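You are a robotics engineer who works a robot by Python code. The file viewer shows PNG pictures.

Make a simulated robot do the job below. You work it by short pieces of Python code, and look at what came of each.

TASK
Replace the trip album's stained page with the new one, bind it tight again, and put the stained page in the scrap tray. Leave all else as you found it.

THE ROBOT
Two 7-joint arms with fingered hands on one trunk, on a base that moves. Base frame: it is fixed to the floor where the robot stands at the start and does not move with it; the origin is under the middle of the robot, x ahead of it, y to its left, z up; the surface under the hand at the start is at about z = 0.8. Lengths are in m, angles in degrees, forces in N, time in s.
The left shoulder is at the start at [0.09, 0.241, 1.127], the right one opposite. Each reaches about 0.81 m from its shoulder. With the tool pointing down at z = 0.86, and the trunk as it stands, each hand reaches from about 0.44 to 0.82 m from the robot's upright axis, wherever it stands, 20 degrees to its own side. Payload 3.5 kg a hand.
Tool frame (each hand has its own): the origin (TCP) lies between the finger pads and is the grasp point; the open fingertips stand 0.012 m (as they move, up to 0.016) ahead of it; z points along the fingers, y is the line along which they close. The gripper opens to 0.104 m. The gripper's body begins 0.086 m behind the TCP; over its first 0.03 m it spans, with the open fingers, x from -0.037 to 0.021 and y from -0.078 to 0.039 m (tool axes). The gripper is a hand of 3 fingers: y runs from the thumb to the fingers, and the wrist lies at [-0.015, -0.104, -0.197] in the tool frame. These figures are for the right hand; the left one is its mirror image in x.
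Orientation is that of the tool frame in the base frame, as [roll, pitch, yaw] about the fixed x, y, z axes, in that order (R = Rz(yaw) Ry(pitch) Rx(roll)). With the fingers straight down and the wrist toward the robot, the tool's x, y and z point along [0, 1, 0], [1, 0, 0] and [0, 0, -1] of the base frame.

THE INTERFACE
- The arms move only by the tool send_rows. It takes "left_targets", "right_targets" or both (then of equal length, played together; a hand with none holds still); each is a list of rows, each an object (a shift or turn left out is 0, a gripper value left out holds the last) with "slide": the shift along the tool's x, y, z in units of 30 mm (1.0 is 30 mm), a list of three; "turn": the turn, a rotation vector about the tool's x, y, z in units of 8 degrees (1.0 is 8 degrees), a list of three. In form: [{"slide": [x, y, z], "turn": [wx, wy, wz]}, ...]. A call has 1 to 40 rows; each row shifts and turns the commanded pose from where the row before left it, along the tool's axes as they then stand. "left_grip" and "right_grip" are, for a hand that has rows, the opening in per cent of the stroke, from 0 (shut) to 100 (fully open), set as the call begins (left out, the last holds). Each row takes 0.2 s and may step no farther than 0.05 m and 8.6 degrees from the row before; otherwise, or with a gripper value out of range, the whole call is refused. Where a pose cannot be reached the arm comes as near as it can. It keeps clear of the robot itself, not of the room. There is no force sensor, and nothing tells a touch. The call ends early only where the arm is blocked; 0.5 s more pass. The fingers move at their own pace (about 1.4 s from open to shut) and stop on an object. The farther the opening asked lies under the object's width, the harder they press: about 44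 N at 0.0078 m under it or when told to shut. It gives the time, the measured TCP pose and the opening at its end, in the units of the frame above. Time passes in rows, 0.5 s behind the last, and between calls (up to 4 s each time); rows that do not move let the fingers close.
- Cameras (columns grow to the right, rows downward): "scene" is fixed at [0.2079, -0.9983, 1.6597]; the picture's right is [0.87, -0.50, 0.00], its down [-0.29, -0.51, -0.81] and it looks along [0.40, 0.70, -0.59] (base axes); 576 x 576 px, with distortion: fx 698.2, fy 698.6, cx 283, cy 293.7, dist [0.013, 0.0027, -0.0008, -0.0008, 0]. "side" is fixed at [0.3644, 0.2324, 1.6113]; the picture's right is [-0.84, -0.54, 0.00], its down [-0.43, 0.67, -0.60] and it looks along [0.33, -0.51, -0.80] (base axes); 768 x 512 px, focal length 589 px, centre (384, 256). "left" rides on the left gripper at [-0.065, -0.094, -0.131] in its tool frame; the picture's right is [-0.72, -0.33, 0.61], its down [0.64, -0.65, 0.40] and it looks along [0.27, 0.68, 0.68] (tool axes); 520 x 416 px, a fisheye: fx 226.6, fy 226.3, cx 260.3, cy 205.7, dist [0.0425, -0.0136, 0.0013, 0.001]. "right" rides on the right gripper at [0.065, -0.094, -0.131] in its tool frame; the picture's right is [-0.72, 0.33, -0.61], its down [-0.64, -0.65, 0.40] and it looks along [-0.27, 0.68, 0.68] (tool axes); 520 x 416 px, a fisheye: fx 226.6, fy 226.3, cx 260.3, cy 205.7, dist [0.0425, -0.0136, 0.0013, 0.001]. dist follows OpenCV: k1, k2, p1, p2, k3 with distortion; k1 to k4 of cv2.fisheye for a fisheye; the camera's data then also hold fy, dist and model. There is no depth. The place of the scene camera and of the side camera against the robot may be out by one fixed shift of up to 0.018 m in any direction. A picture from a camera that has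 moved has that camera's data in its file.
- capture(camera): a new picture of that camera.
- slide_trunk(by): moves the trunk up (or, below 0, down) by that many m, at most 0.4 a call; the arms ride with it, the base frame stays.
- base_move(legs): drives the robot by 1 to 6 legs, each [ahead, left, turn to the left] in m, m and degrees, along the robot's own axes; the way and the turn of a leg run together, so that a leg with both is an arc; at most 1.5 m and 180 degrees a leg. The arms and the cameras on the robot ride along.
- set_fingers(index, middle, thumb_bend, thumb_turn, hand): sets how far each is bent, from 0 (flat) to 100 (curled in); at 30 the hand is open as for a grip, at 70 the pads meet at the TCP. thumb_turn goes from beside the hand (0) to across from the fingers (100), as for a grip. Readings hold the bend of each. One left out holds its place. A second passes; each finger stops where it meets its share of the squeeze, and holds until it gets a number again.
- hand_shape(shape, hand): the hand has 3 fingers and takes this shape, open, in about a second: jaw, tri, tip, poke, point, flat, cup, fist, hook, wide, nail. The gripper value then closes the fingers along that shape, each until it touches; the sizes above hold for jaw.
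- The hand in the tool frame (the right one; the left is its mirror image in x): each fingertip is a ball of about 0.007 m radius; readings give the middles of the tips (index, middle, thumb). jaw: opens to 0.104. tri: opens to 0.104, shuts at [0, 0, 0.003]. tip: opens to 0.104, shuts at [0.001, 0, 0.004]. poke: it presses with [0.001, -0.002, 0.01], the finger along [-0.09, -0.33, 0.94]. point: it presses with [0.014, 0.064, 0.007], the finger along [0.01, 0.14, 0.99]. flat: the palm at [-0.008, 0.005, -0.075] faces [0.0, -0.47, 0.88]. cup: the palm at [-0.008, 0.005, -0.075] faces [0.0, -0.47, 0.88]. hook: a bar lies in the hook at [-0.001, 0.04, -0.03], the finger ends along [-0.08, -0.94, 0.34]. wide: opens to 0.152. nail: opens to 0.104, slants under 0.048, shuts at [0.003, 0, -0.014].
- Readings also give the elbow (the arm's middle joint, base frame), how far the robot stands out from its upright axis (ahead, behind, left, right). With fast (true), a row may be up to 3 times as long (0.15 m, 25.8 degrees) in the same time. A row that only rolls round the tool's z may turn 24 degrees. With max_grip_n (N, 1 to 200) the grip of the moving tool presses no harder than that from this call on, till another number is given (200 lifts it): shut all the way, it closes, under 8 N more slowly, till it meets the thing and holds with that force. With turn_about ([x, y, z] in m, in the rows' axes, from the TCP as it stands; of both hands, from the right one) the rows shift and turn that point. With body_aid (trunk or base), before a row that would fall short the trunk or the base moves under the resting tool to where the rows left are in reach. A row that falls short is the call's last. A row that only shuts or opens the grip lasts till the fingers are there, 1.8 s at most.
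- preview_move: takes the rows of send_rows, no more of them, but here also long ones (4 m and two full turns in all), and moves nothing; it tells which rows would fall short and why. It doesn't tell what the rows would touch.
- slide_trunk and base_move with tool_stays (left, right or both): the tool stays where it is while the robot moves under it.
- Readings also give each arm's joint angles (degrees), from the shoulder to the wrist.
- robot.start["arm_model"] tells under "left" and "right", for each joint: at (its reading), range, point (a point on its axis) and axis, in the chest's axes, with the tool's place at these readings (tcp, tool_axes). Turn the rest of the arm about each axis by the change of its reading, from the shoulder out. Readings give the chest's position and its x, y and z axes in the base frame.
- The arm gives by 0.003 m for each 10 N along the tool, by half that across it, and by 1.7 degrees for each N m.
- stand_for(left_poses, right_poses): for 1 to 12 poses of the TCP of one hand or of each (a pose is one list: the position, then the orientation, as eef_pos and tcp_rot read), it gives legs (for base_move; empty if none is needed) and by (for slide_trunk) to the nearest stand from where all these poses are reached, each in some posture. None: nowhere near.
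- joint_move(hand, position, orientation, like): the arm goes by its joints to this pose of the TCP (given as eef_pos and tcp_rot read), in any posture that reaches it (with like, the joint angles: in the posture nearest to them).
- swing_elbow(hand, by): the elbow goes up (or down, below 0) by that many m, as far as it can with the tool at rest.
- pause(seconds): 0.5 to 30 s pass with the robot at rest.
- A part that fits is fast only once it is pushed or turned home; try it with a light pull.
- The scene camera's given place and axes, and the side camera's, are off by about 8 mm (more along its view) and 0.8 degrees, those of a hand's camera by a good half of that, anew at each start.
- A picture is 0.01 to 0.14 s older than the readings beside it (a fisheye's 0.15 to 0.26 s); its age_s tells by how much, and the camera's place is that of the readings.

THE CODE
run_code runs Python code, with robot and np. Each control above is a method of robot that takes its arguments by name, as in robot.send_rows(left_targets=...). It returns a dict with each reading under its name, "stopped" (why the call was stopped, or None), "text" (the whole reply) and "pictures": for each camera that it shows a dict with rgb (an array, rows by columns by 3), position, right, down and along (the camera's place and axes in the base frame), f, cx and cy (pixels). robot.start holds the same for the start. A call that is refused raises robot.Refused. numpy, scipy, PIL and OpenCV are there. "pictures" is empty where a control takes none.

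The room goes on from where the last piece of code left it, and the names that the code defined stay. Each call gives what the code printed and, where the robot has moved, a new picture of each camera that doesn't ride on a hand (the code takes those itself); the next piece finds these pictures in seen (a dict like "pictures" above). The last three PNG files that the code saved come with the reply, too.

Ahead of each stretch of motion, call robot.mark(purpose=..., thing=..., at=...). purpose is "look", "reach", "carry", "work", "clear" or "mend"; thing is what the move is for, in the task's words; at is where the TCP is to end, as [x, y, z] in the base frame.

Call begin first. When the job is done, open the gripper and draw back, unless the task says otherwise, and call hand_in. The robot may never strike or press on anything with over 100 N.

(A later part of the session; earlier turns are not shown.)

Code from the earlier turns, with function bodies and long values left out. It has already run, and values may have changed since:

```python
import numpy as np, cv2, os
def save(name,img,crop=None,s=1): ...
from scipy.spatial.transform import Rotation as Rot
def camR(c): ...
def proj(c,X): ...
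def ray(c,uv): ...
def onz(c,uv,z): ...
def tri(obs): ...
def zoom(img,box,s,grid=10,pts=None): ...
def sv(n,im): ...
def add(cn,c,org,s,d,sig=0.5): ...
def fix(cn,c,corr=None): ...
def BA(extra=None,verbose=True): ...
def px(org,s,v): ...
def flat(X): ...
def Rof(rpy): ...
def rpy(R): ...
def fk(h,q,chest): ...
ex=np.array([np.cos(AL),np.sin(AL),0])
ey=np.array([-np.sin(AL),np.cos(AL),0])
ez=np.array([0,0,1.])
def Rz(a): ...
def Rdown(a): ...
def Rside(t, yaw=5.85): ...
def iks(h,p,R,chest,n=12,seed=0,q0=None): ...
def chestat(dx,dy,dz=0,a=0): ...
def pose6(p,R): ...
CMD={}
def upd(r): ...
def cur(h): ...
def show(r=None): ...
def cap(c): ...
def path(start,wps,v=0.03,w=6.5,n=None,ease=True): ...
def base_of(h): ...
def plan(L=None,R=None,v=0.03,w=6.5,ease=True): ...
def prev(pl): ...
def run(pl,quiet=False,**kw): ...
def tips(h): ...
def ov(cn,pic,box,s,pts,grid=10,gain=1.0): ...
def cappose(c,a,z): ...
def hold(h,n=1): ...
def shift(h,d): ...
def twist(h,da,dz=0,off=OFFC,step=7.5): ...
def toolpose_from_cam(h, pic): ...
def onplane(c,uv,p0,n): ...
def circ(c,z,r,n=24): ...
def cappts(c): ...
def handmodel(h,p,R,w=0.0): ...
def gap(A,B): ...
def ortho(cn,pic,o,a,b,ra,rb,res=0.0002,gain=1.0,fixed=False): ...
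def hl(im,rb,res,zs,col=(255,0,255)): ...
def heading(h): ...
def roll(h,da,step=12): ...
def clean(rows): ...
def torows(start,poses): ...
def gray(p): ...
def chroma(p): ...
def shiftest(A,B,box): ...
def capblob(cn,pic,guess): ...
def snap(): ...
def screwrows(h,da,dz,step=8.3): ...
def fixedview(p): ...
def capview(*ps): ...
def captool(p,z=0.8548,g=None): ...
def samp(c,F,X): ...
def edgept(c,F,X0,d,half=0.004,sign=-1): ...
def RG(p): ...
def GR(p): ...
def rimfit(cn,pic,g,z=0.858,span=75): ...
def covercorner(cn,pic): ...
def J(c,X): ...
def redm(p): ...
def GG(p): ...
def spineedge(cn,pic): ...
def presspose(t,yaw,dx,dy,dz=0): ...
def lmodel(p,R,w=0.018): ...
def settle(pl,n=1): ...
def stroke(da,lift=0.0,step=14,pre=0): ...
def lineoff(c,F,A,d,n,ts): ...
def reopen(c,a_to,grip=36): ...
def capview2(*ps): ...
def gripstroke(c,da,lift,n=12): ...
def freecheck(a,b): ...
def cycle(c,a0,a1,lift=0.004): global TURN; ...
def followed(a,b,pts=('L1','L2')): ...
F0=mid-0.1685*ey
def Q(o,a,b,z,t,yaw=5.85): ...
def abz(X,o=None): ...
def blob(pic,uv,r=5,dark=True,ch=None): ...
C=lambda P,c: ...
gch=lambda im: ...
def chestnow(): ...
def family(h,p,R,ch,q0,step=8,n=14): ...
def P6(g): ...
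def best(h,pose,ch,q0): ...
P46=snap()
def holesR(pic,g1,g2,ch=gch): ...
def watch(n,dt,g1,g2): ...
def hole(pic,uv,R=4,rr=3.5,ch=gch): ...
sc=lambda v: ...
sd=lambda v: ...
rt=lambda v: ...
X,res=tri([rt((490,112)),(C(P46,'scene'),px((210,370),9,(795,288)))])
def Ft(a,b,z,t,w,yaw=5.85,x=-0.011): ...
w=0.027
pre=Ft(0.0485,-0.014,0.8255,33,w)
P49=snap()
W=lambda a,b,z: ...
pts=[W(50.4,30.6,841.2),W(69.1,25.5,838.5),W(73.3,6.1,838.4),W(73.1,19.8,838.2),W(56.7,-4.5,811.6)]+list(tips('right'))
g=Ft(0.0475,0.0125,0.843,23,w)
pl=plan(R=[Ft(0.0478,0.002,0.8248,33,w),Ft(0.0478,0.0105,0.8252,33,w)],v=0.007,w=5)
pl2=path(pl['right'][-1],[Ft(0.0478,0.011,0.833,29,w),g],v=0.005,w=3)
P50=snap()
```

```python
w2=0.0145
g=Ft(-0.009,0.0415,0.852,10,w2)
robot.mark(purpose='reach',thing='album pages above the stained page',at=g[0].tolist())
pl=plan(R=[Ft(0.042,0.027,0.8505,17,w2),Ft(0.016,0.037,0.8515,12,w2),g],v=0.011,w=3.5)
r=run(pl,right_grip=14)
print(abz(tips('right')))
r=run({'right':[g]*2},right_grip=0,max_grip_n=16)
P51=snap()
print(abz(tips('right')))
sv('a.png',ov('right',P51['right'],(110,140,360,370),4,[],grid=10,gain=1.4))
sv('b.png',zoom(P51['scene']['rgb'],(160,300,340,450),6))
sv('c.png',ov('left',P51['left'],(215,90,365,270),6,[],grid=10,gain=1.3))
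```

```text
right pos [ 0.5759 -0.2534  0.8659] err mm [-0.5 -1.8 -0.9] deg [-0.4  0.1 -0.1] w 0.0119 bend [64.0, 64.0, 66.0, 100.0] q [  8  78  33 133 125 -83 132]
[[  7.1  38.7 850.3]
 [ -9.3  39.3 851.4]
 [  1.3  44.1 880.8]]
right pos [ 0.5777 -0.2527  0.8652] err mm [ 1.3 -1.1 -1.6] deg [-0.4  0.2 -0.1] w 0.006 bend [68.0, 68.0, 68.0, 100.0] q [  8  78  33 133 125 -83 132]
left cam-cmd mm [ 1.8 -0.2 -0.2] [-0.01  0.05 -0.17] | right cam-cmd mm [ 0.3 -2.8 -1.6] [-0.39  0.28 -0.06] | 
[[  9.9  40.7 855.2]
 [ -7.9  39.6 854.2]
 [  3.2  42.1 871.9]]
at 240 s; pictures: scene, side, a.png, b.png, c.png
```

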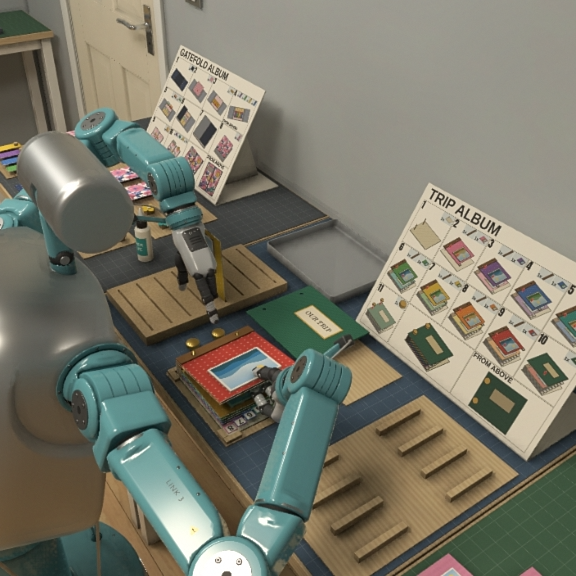

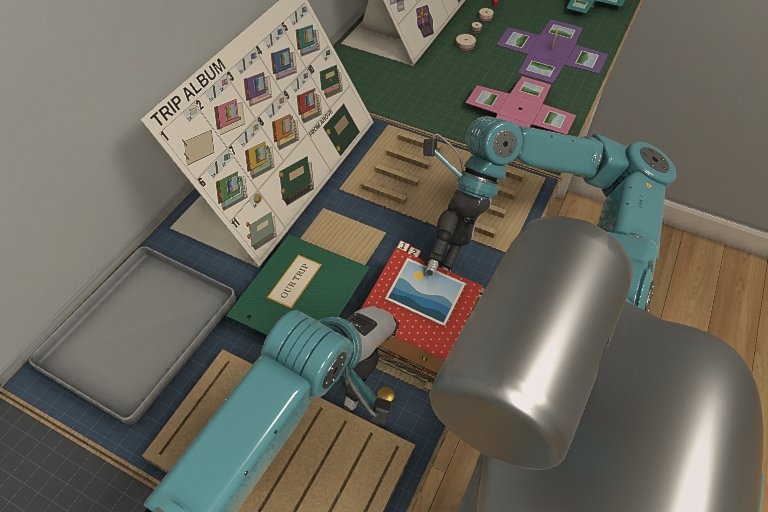

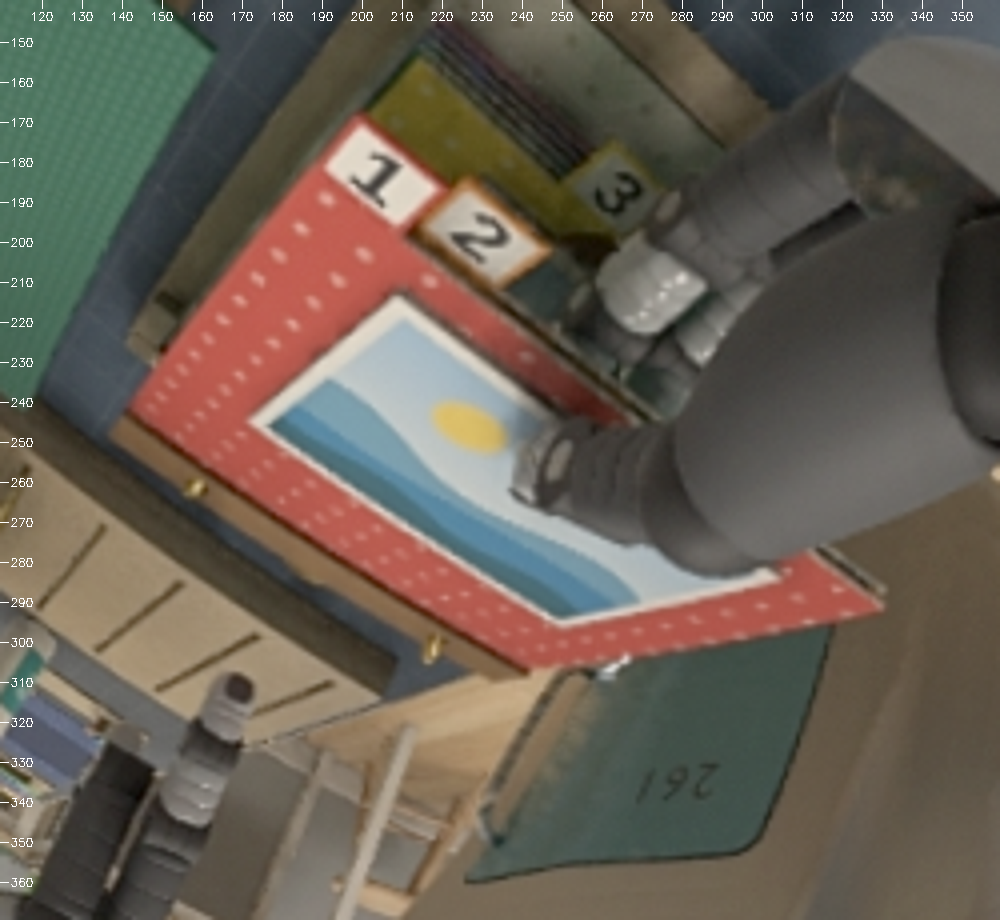

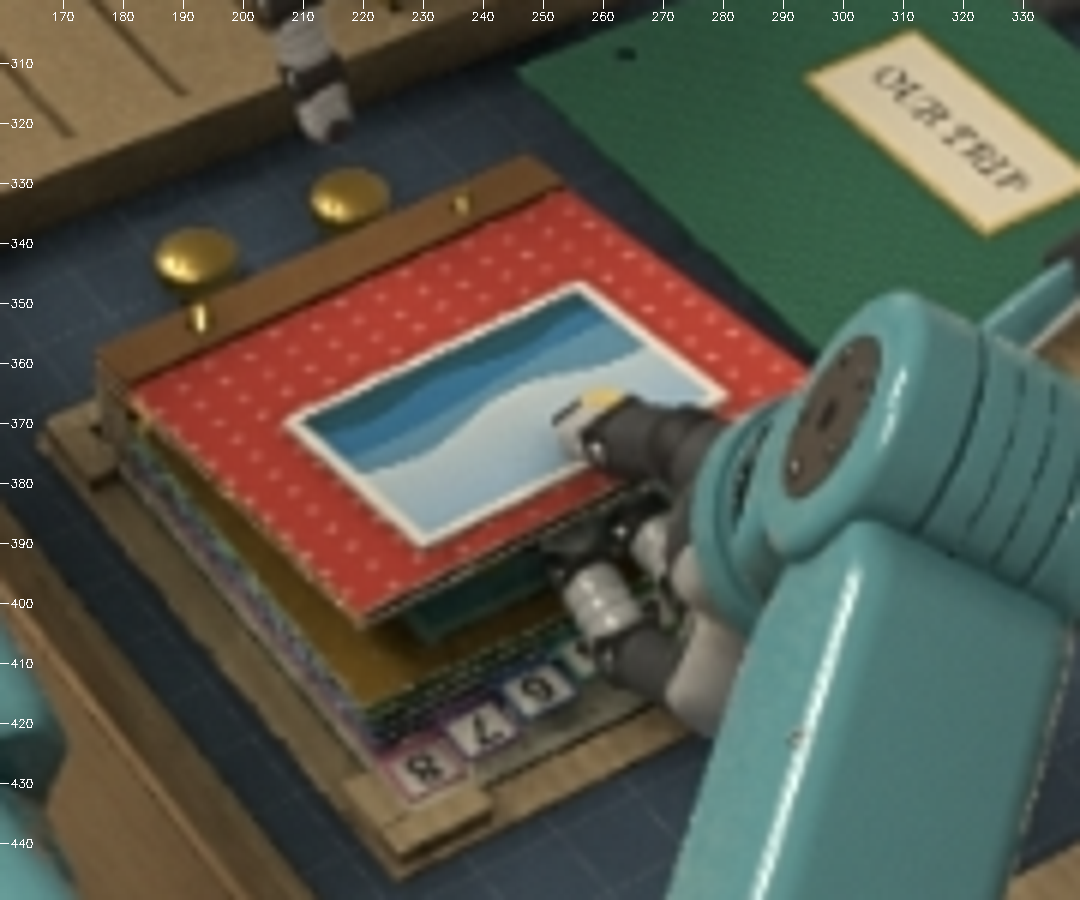

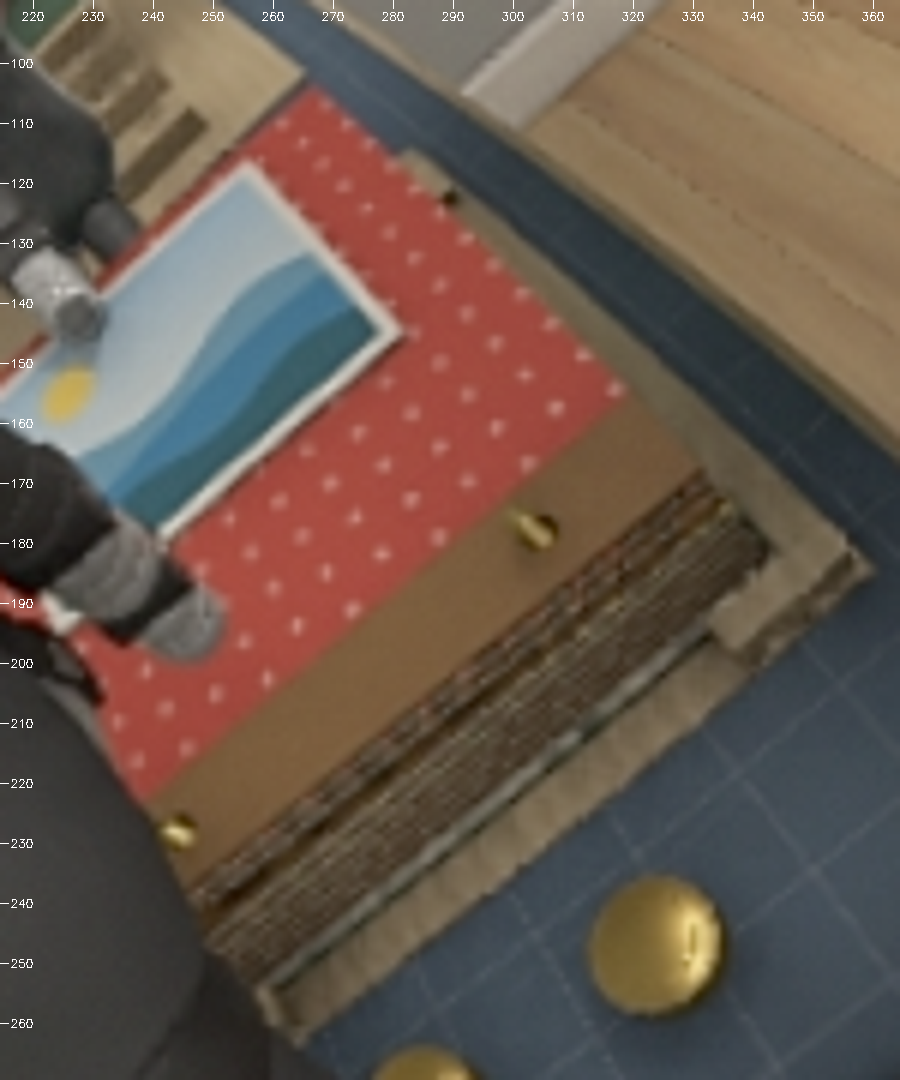

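```python
p0,R0=CMD['right']; print(abz(p0))
g=(p0+[0,0,0.022]-0.0003*ey,Rside(7.5))
robot.mark(purpose='carry',thing='album pages above the stained page',at=g[0].tolist())
r=run(settle(plan(R=[g],v=0.004,w=2),1))
P52=snap()
print(abz(tips('right')))
sv('a.png',ov('right',P52['right'],(110,140,360,370),4,[],grid=10,gain=1.4))
sv('b.png',zoom(P52['scene']['rgb'],(160,300,340,450),6))
sv('c.png',ov('left',P52['left'],(215,90,365,270),6,[],grid=10,gain=1.3))
```

```text
[[  2.   39.5 866.8]]
right pos [ 0.5775 -0.2528  0.8864] err mm [ 1.1 -0.9 -2.4] deg [-0.3 -0.  -0.2] w 0.006 bend [68.0, 68.0, 68.0, 100.0] q [ 10  78  34 131 129 -83 133]
left cam-cmd mm [ 1.8 -0.2 -0.2] [-0.01  0.05 -0.17] | right cam-cmd mm [ 1.1 -2.3 -1.1] [-0.39 -0.07 -0.02] | 
[[  9.8  41.1 876.5]
 [ -8.   40.1 875.5]
 [  3.6  42.4 894.8]]
at 242 s; pictures: scene, side, a.png, b.png, c.png
```

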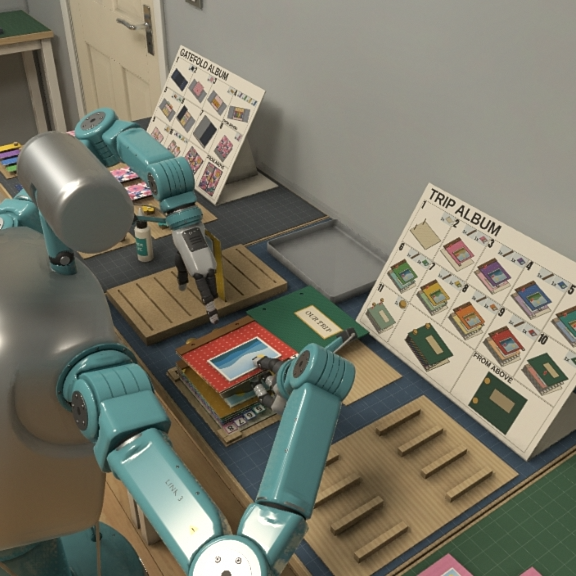

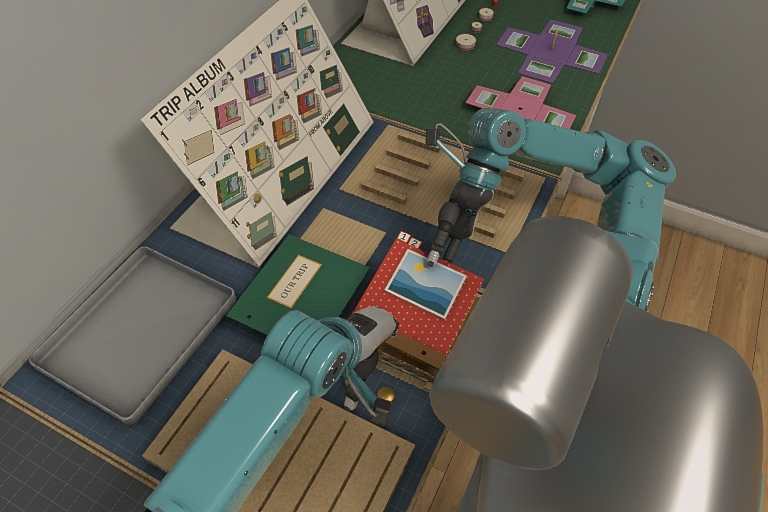

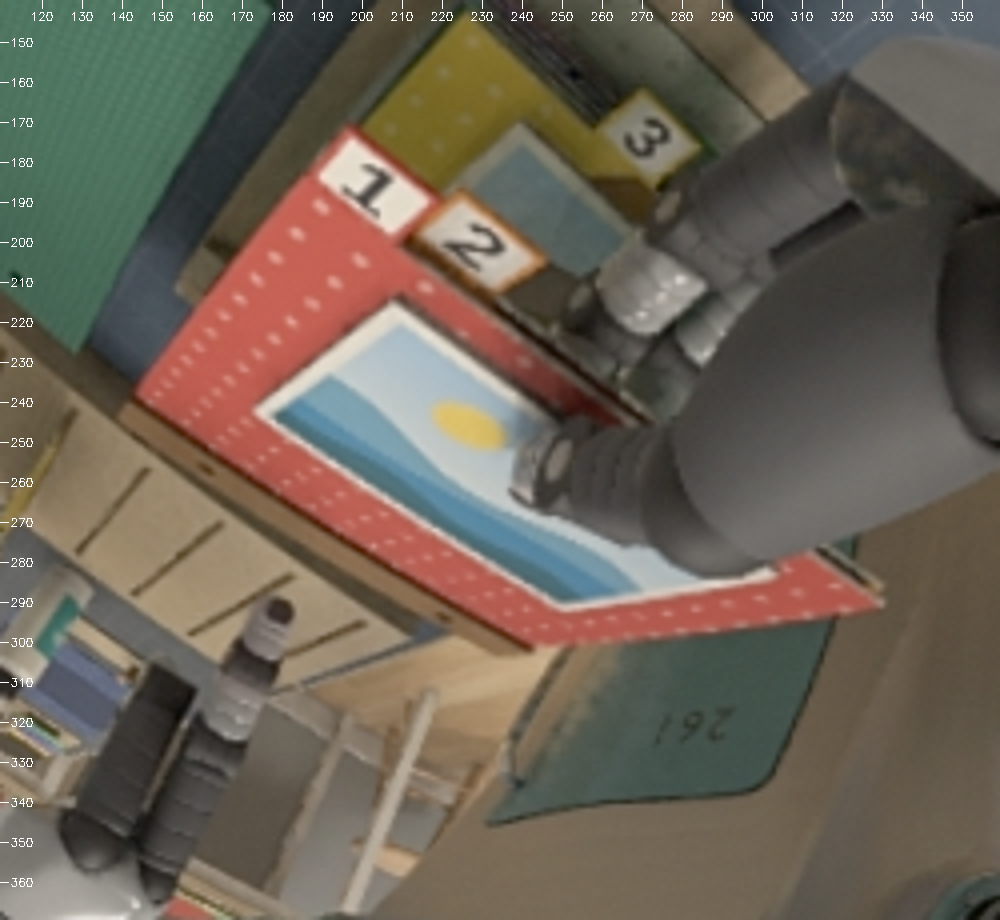

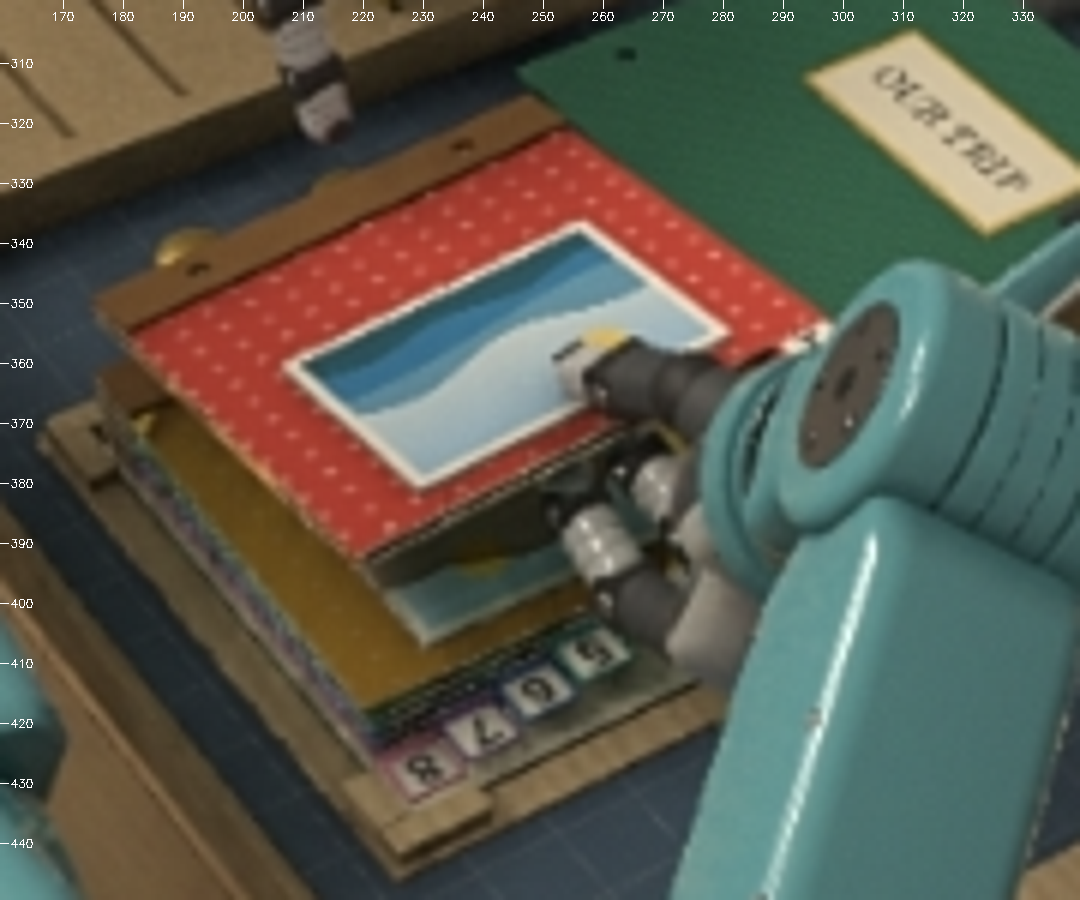

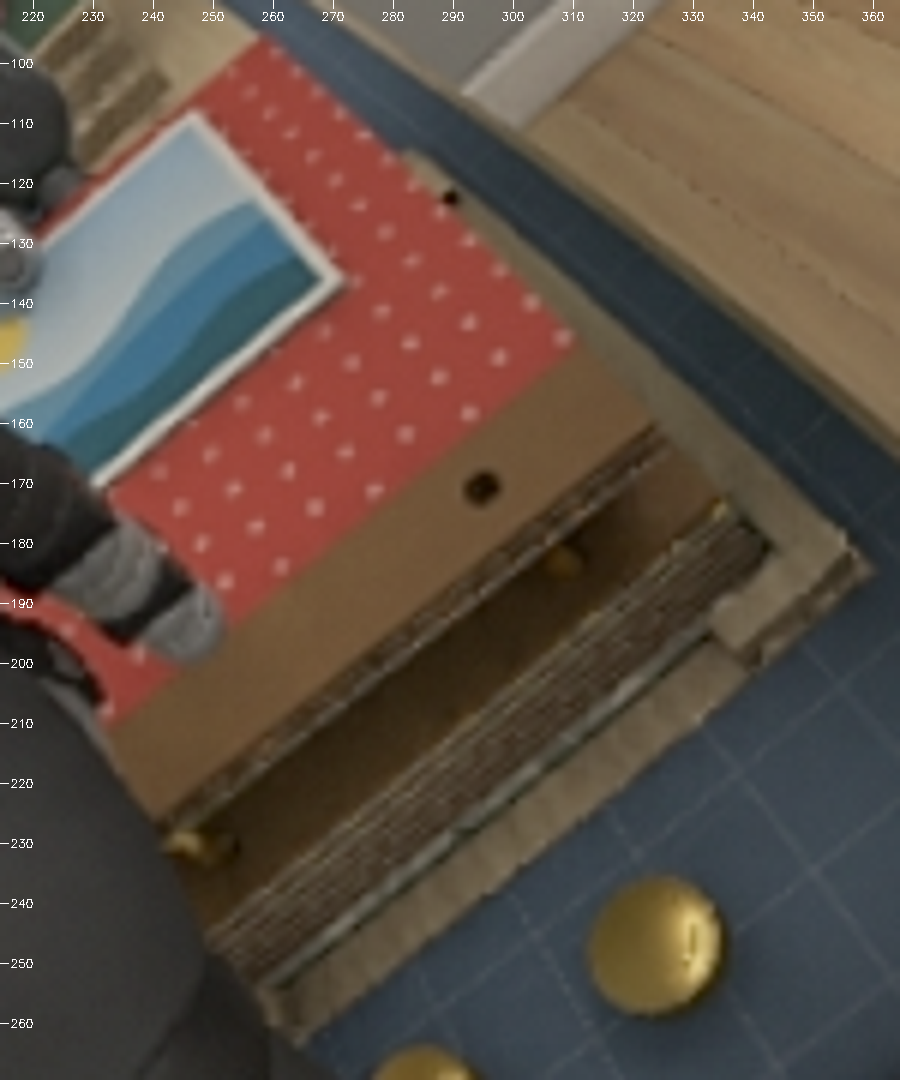

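```python
rch=lambda im: im[...,0]
def meas(P,obs,ch=rch,rr={'left':4.5,'right':3,'scene':3.2,'side':3.5},R=3):
    o=[(C(P,c),hole(P[c],uv,R=R,rr=rr[c],ch=ch)) for c,uv in obs]; X,res=tri(o); print(abz(X),res,[np.round(x[1],1).tolist() for x in o]); return X
hN=meas(P52,[('left',(294.5,170.3)),('scene',(192,344)),('side',(424,352)),('right',(220,293))])
hF=meas(P52,[('scene',(236,323.5)),('right',(160.5,256))])
for nm,ob in [('postN',[('left',(301,175.8)),('scene',(192.5,350))]),('postF',[('left',(241.5,227.3)),('scene',(236.3,331.3))])]:
    X,res=tri([(C(P51,c),np.array(uv)-.5) for c,uv in ob]); print(nm,abz(X),res)
sv('a.png',ov('left',P51['left'],(285,160,325,200),20,[],grid=5,gain=1.3))
sv('b.png',ov('left',P52['left'],(230,150,340,250),9,[],grid=5,gain=1.6))
sv('c.png',ov('side',P52['side'],(375,320,445,395),12,[],grid=5,gain=1.6))
```

```text
[[-45.9 170.  862. ]] [[0.2, -0.5], [0.3, 1.1], [0.5, 0.2], [-1.9, 0.5]] [[295.0, 170.9], [192.4, 344.3], [423.5, 352.7], [221.9, 290.8]]
[[ 42.6 169.9 868.7]] [[-0.2, 1.5], [-2.0, 1.0]] [[235.9, 323.2], [164.2, 254.4]]
postN [[-46.8 171.3 852.3]] [[0.5, -0.2], [0.3, -0.1]]
postF [[ 42.9 171.1 853.5]] [[0.0, -0.0], [0.0, -0.0]]
at 242 s; pictures: a.png, b.png, c.png
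```

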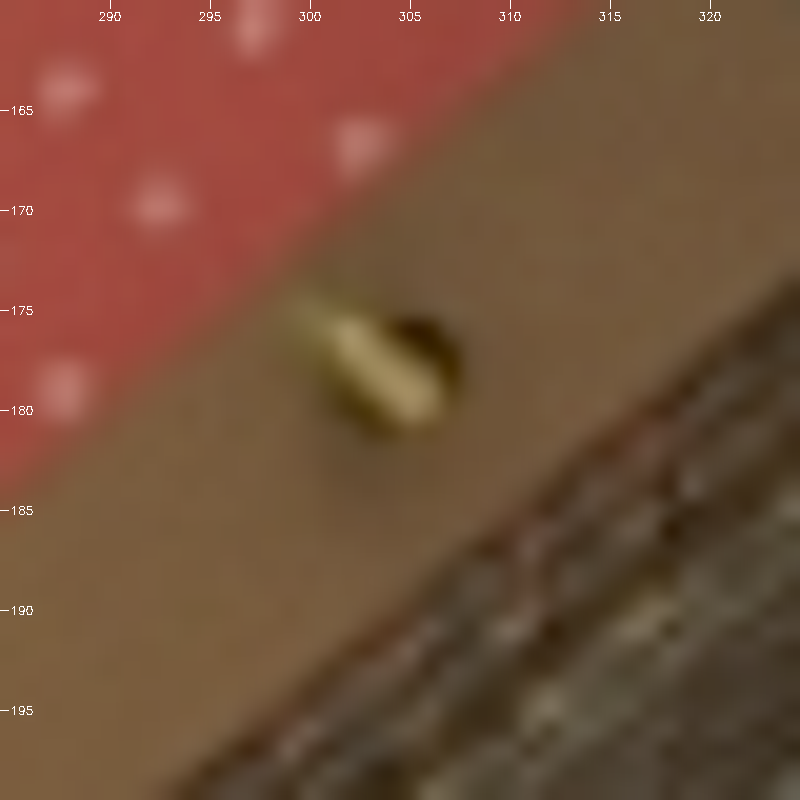

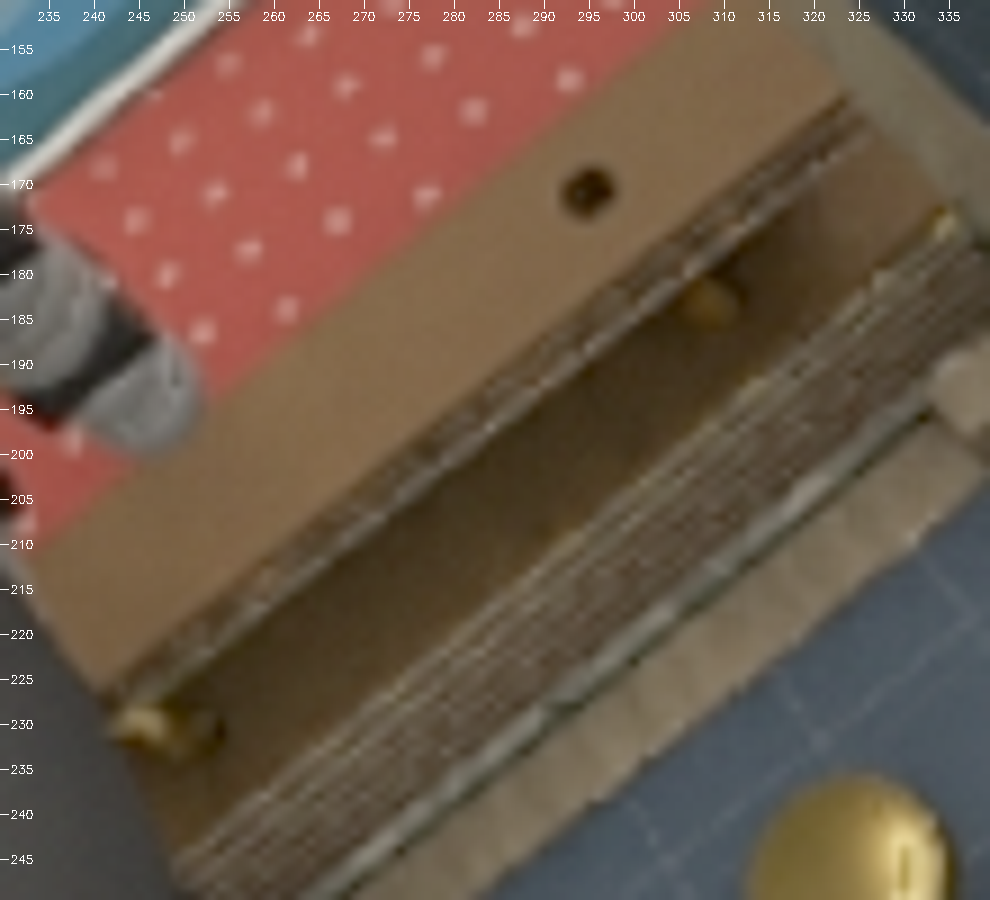

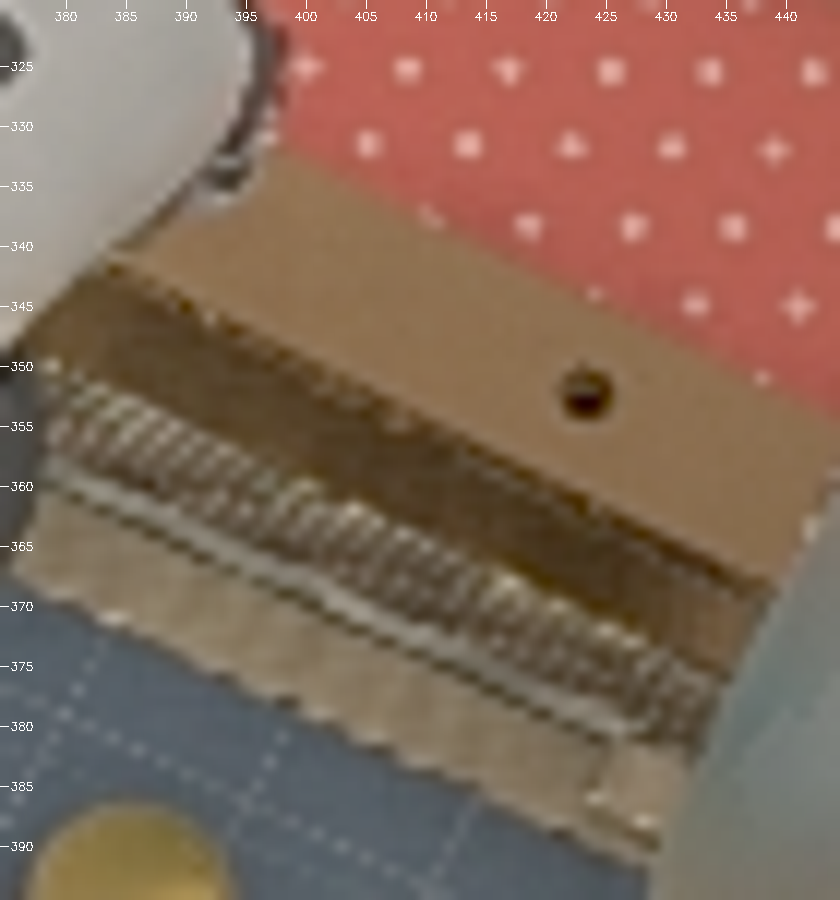

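```python
def Rr(t,roll=0,yaw=0): return Rz(yaw)@Rot.from_rotvec(ey*np.radians(roll)).as_matrix()@Rside(t)
def QQ(a,b,z,t,roll=0,yaw=0): return (W(a,b,z),Rr(t,roll,yaw))
g=QQ(188,36.5,858,3.5,3)
robot.mark(purpose='carry',thing='album pages above the stained page',at=g[0].tolist())
a1=path(CMD['right'],[QQ(2,38.5,890.5,3,2.5)],v=0.003,w=2.2,ease=False)
a2=path(a1[-1],[QQ(25,37.5,889,1.5,3),QQ(100,35,884,1.5,3),QQ(165,35.5,873,2,3),QQ(186,36.5,863,3,3),g],v=0.019,w=2)
rows=a1+a2; N=len(rows); print(N)
RL=CMD['left'][1]; gl=(W(-2,169.5,866),RL)
k=N-5
lrows=[CMD['left']]*k+path(CMD['left'],[(W(-1,180,885),RL),gl],n=5)
pl={'right':rows,'left':lrows}
rr_=robot.preview_move(**{h+'_targets':torows(base_of(h),p) for h,p in pl.items()}); print(rr_['text'])
if 'every row' in rr_['text']:
    r=run(settle(pl,1),left_grip=36)
P53=snap()
print(abz(tips('right')),abz(tips('left')),P53['tips']['left'])
sv('a.png',ov('right',P53['right'],(110,140,360,370),4,[],grid=10,gain=1.4))
sv('b.png',zoom(P53['scene']['rgb'],(160,270,400,450),4))
sv('c.png',ov('left',P53['left'],(180,130,380,330),5,[],grid=10,gain=1.3))
```

```text
15
every row is in reach
left fingertips at the last pose, as now bent (base frame): [[0.565, -0.18, 0.864], [0.568, -0.118, 0.913], [0.554, -0.063, 0.864]]
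right fingertips at the last pose, as now bent (base frame): [[0.768, -0.233, 0.847], [0.75, -0.236, 0.846], [0.762, -0.233, 0.865]]
right pos [ 0.7612 -0.2368  0.8571] err mm [-0.6 -1.2 -0.9] deg [-0.2 -0.   0.1] w 0.0056 bend [69.0, 68.0, 69.0, 100.0] q [-36 120  50  88 156 -69  97]
left pos [ 0.5598 -0.123   0.866 ] err mm [ 0.6 -0.3  0. ] deg [-0.1  0.1 -0.2] w 0.0379 bend [66.0, 93.0, 45.0, 100.0] q [136  15 -89 114 106 -51  12]
left cam-cmd mm [ 2.4 -0.4 -0. ] [ 0.03  0.13 -0.21] | right cam-cmd mm [ 1.8 -2.6 -1.6] [-0.26  0.1   0.17] | 
[[194.8  38.3 847.3]
 [175.8  38.  846.9]
 [188.4  39.6 866.4]] [[ -2.5 143.6 879.9]
 [  7.4 172.7 912.2]
 [ -2.4 196.2 881. ]] [[-0.001   0.0256 -0.0139]
 [ 0.0087 -0.0035 -0.0462]
 [-0.0011 -0.027  -0.015 ]]
at 245 s; pictures: scene, side, a.png, b.png, c.png
```

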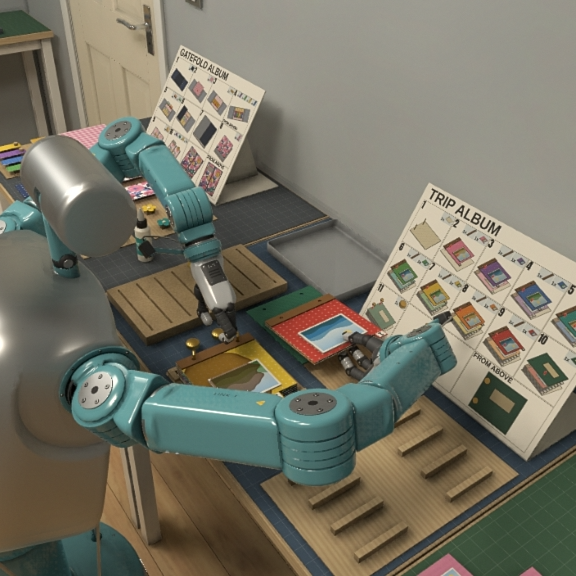

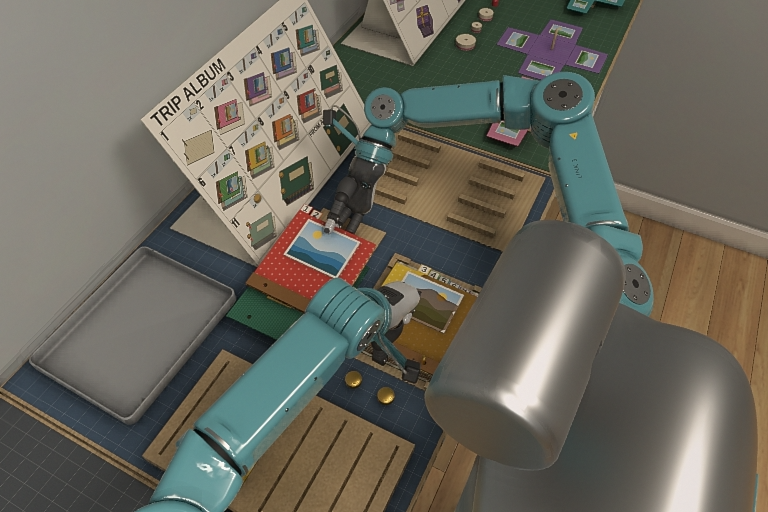

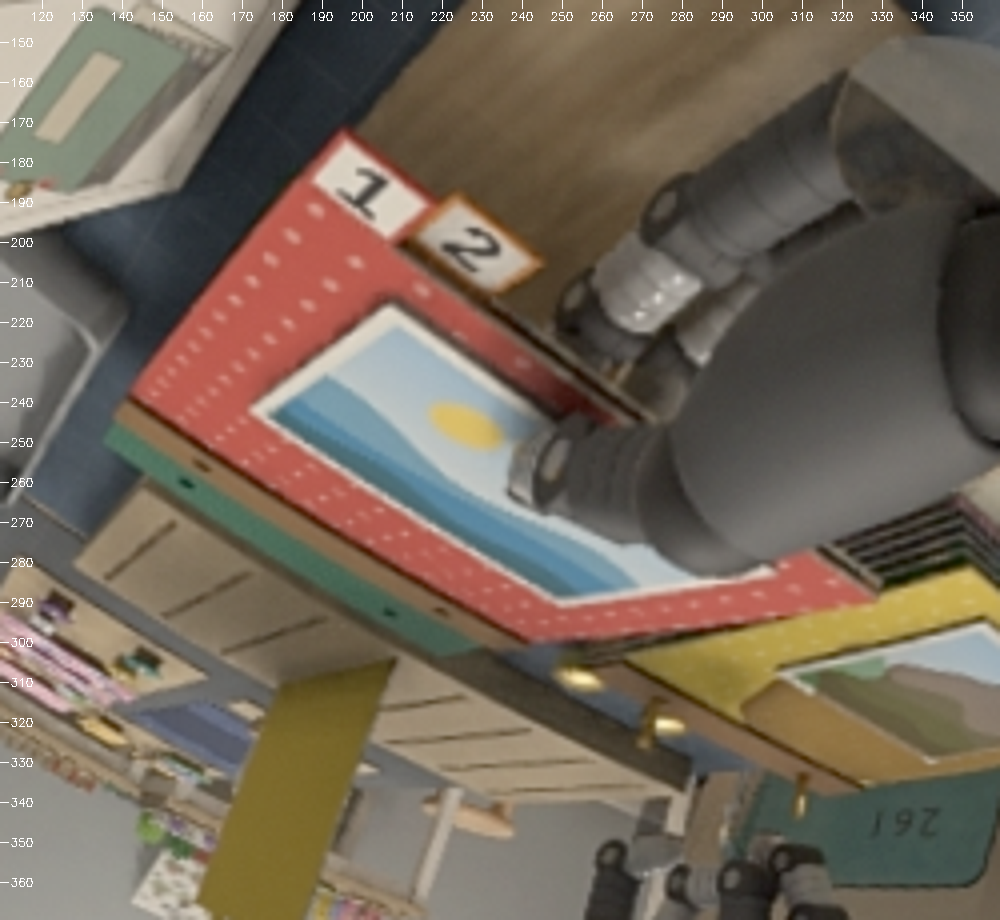

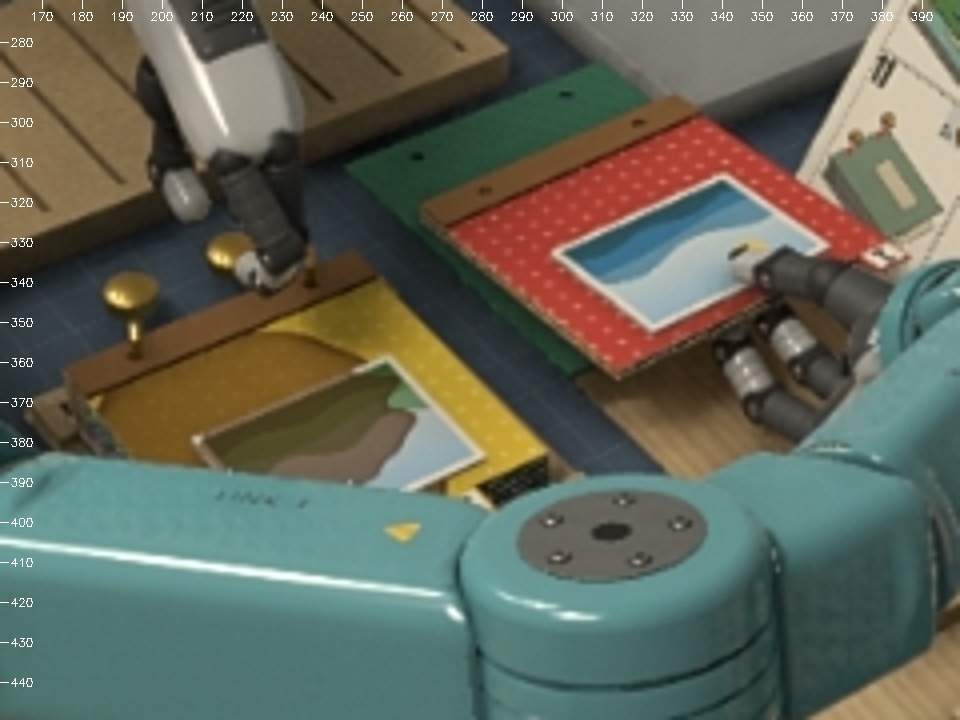

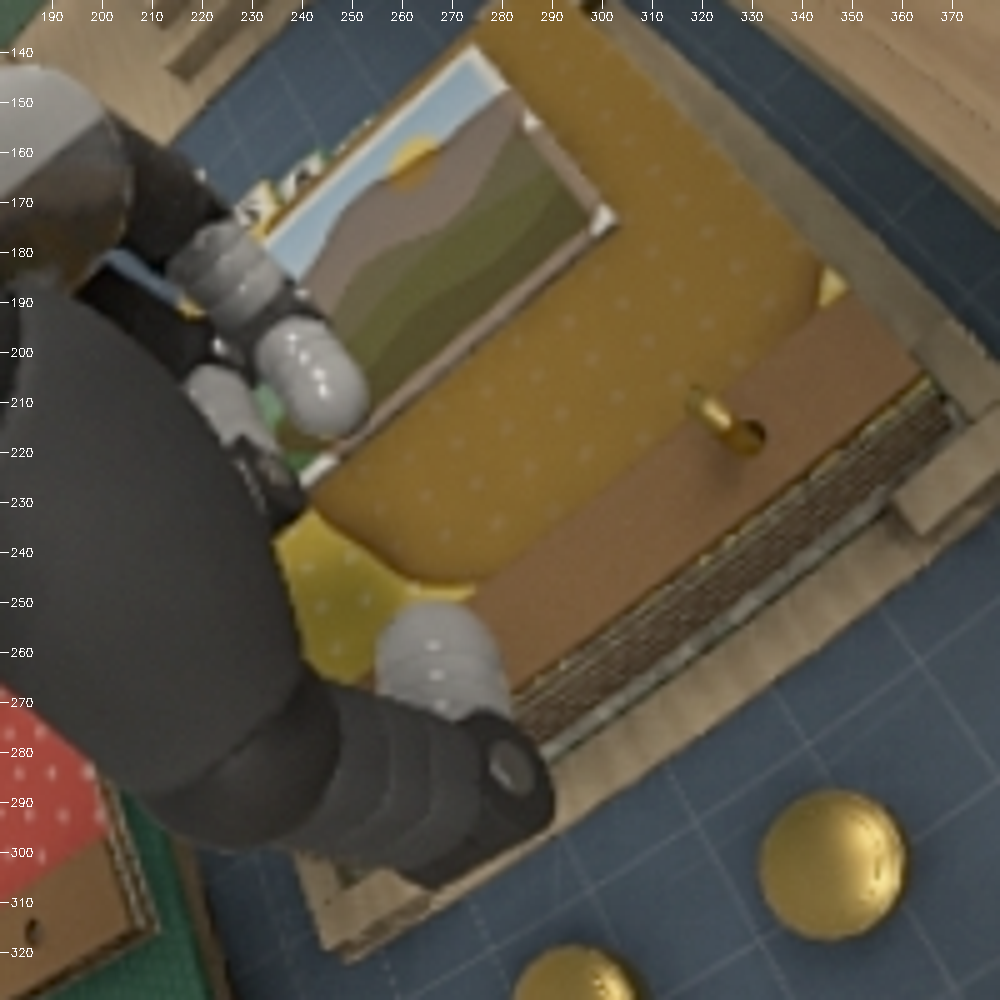

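```python
hN=meas(P53,[('left',(186,316)),('scene',(280.5,317)),('right',(219.3,291.7))],R=2)
hF=meas(P53,[('scene',(319,300)),('right',(160,255.5)),('side',(266,285))],R=2)
sv('a.png',ov('right',P53['right'],(235,320,345,416),9,list(tips('left')),grid=10,gain=1.5))
sv('b.png',ov('scene',P53['scene'],(180,290,260,365),12,list(tips('left')),grid=10,gain=1.4))
sv('c.png',ov('left',P53['left'],(250,170,380,300),8,[W(a,b,833) for a in(-75,-46,-2) for b in(157,183)],grid=10,gain=1.3))
```

```text
[[140.7 168.3 842.1]] [[1.1, -0.4], [0.4, 0.7], [-1.5, 1.2]] [[185.9, 315.8], [280.6, 317.2], [221.0, 289.1]]
[[230.2 167.1 845.6]] [[0.3, 1.2], [-2.1, 1.3], [0.4, 0.5]] [[318.9, 299.5], [162.9, 253.4], [265.1, 284.5]]
at 245 s; pictures: a.png, b.png, c.png
```

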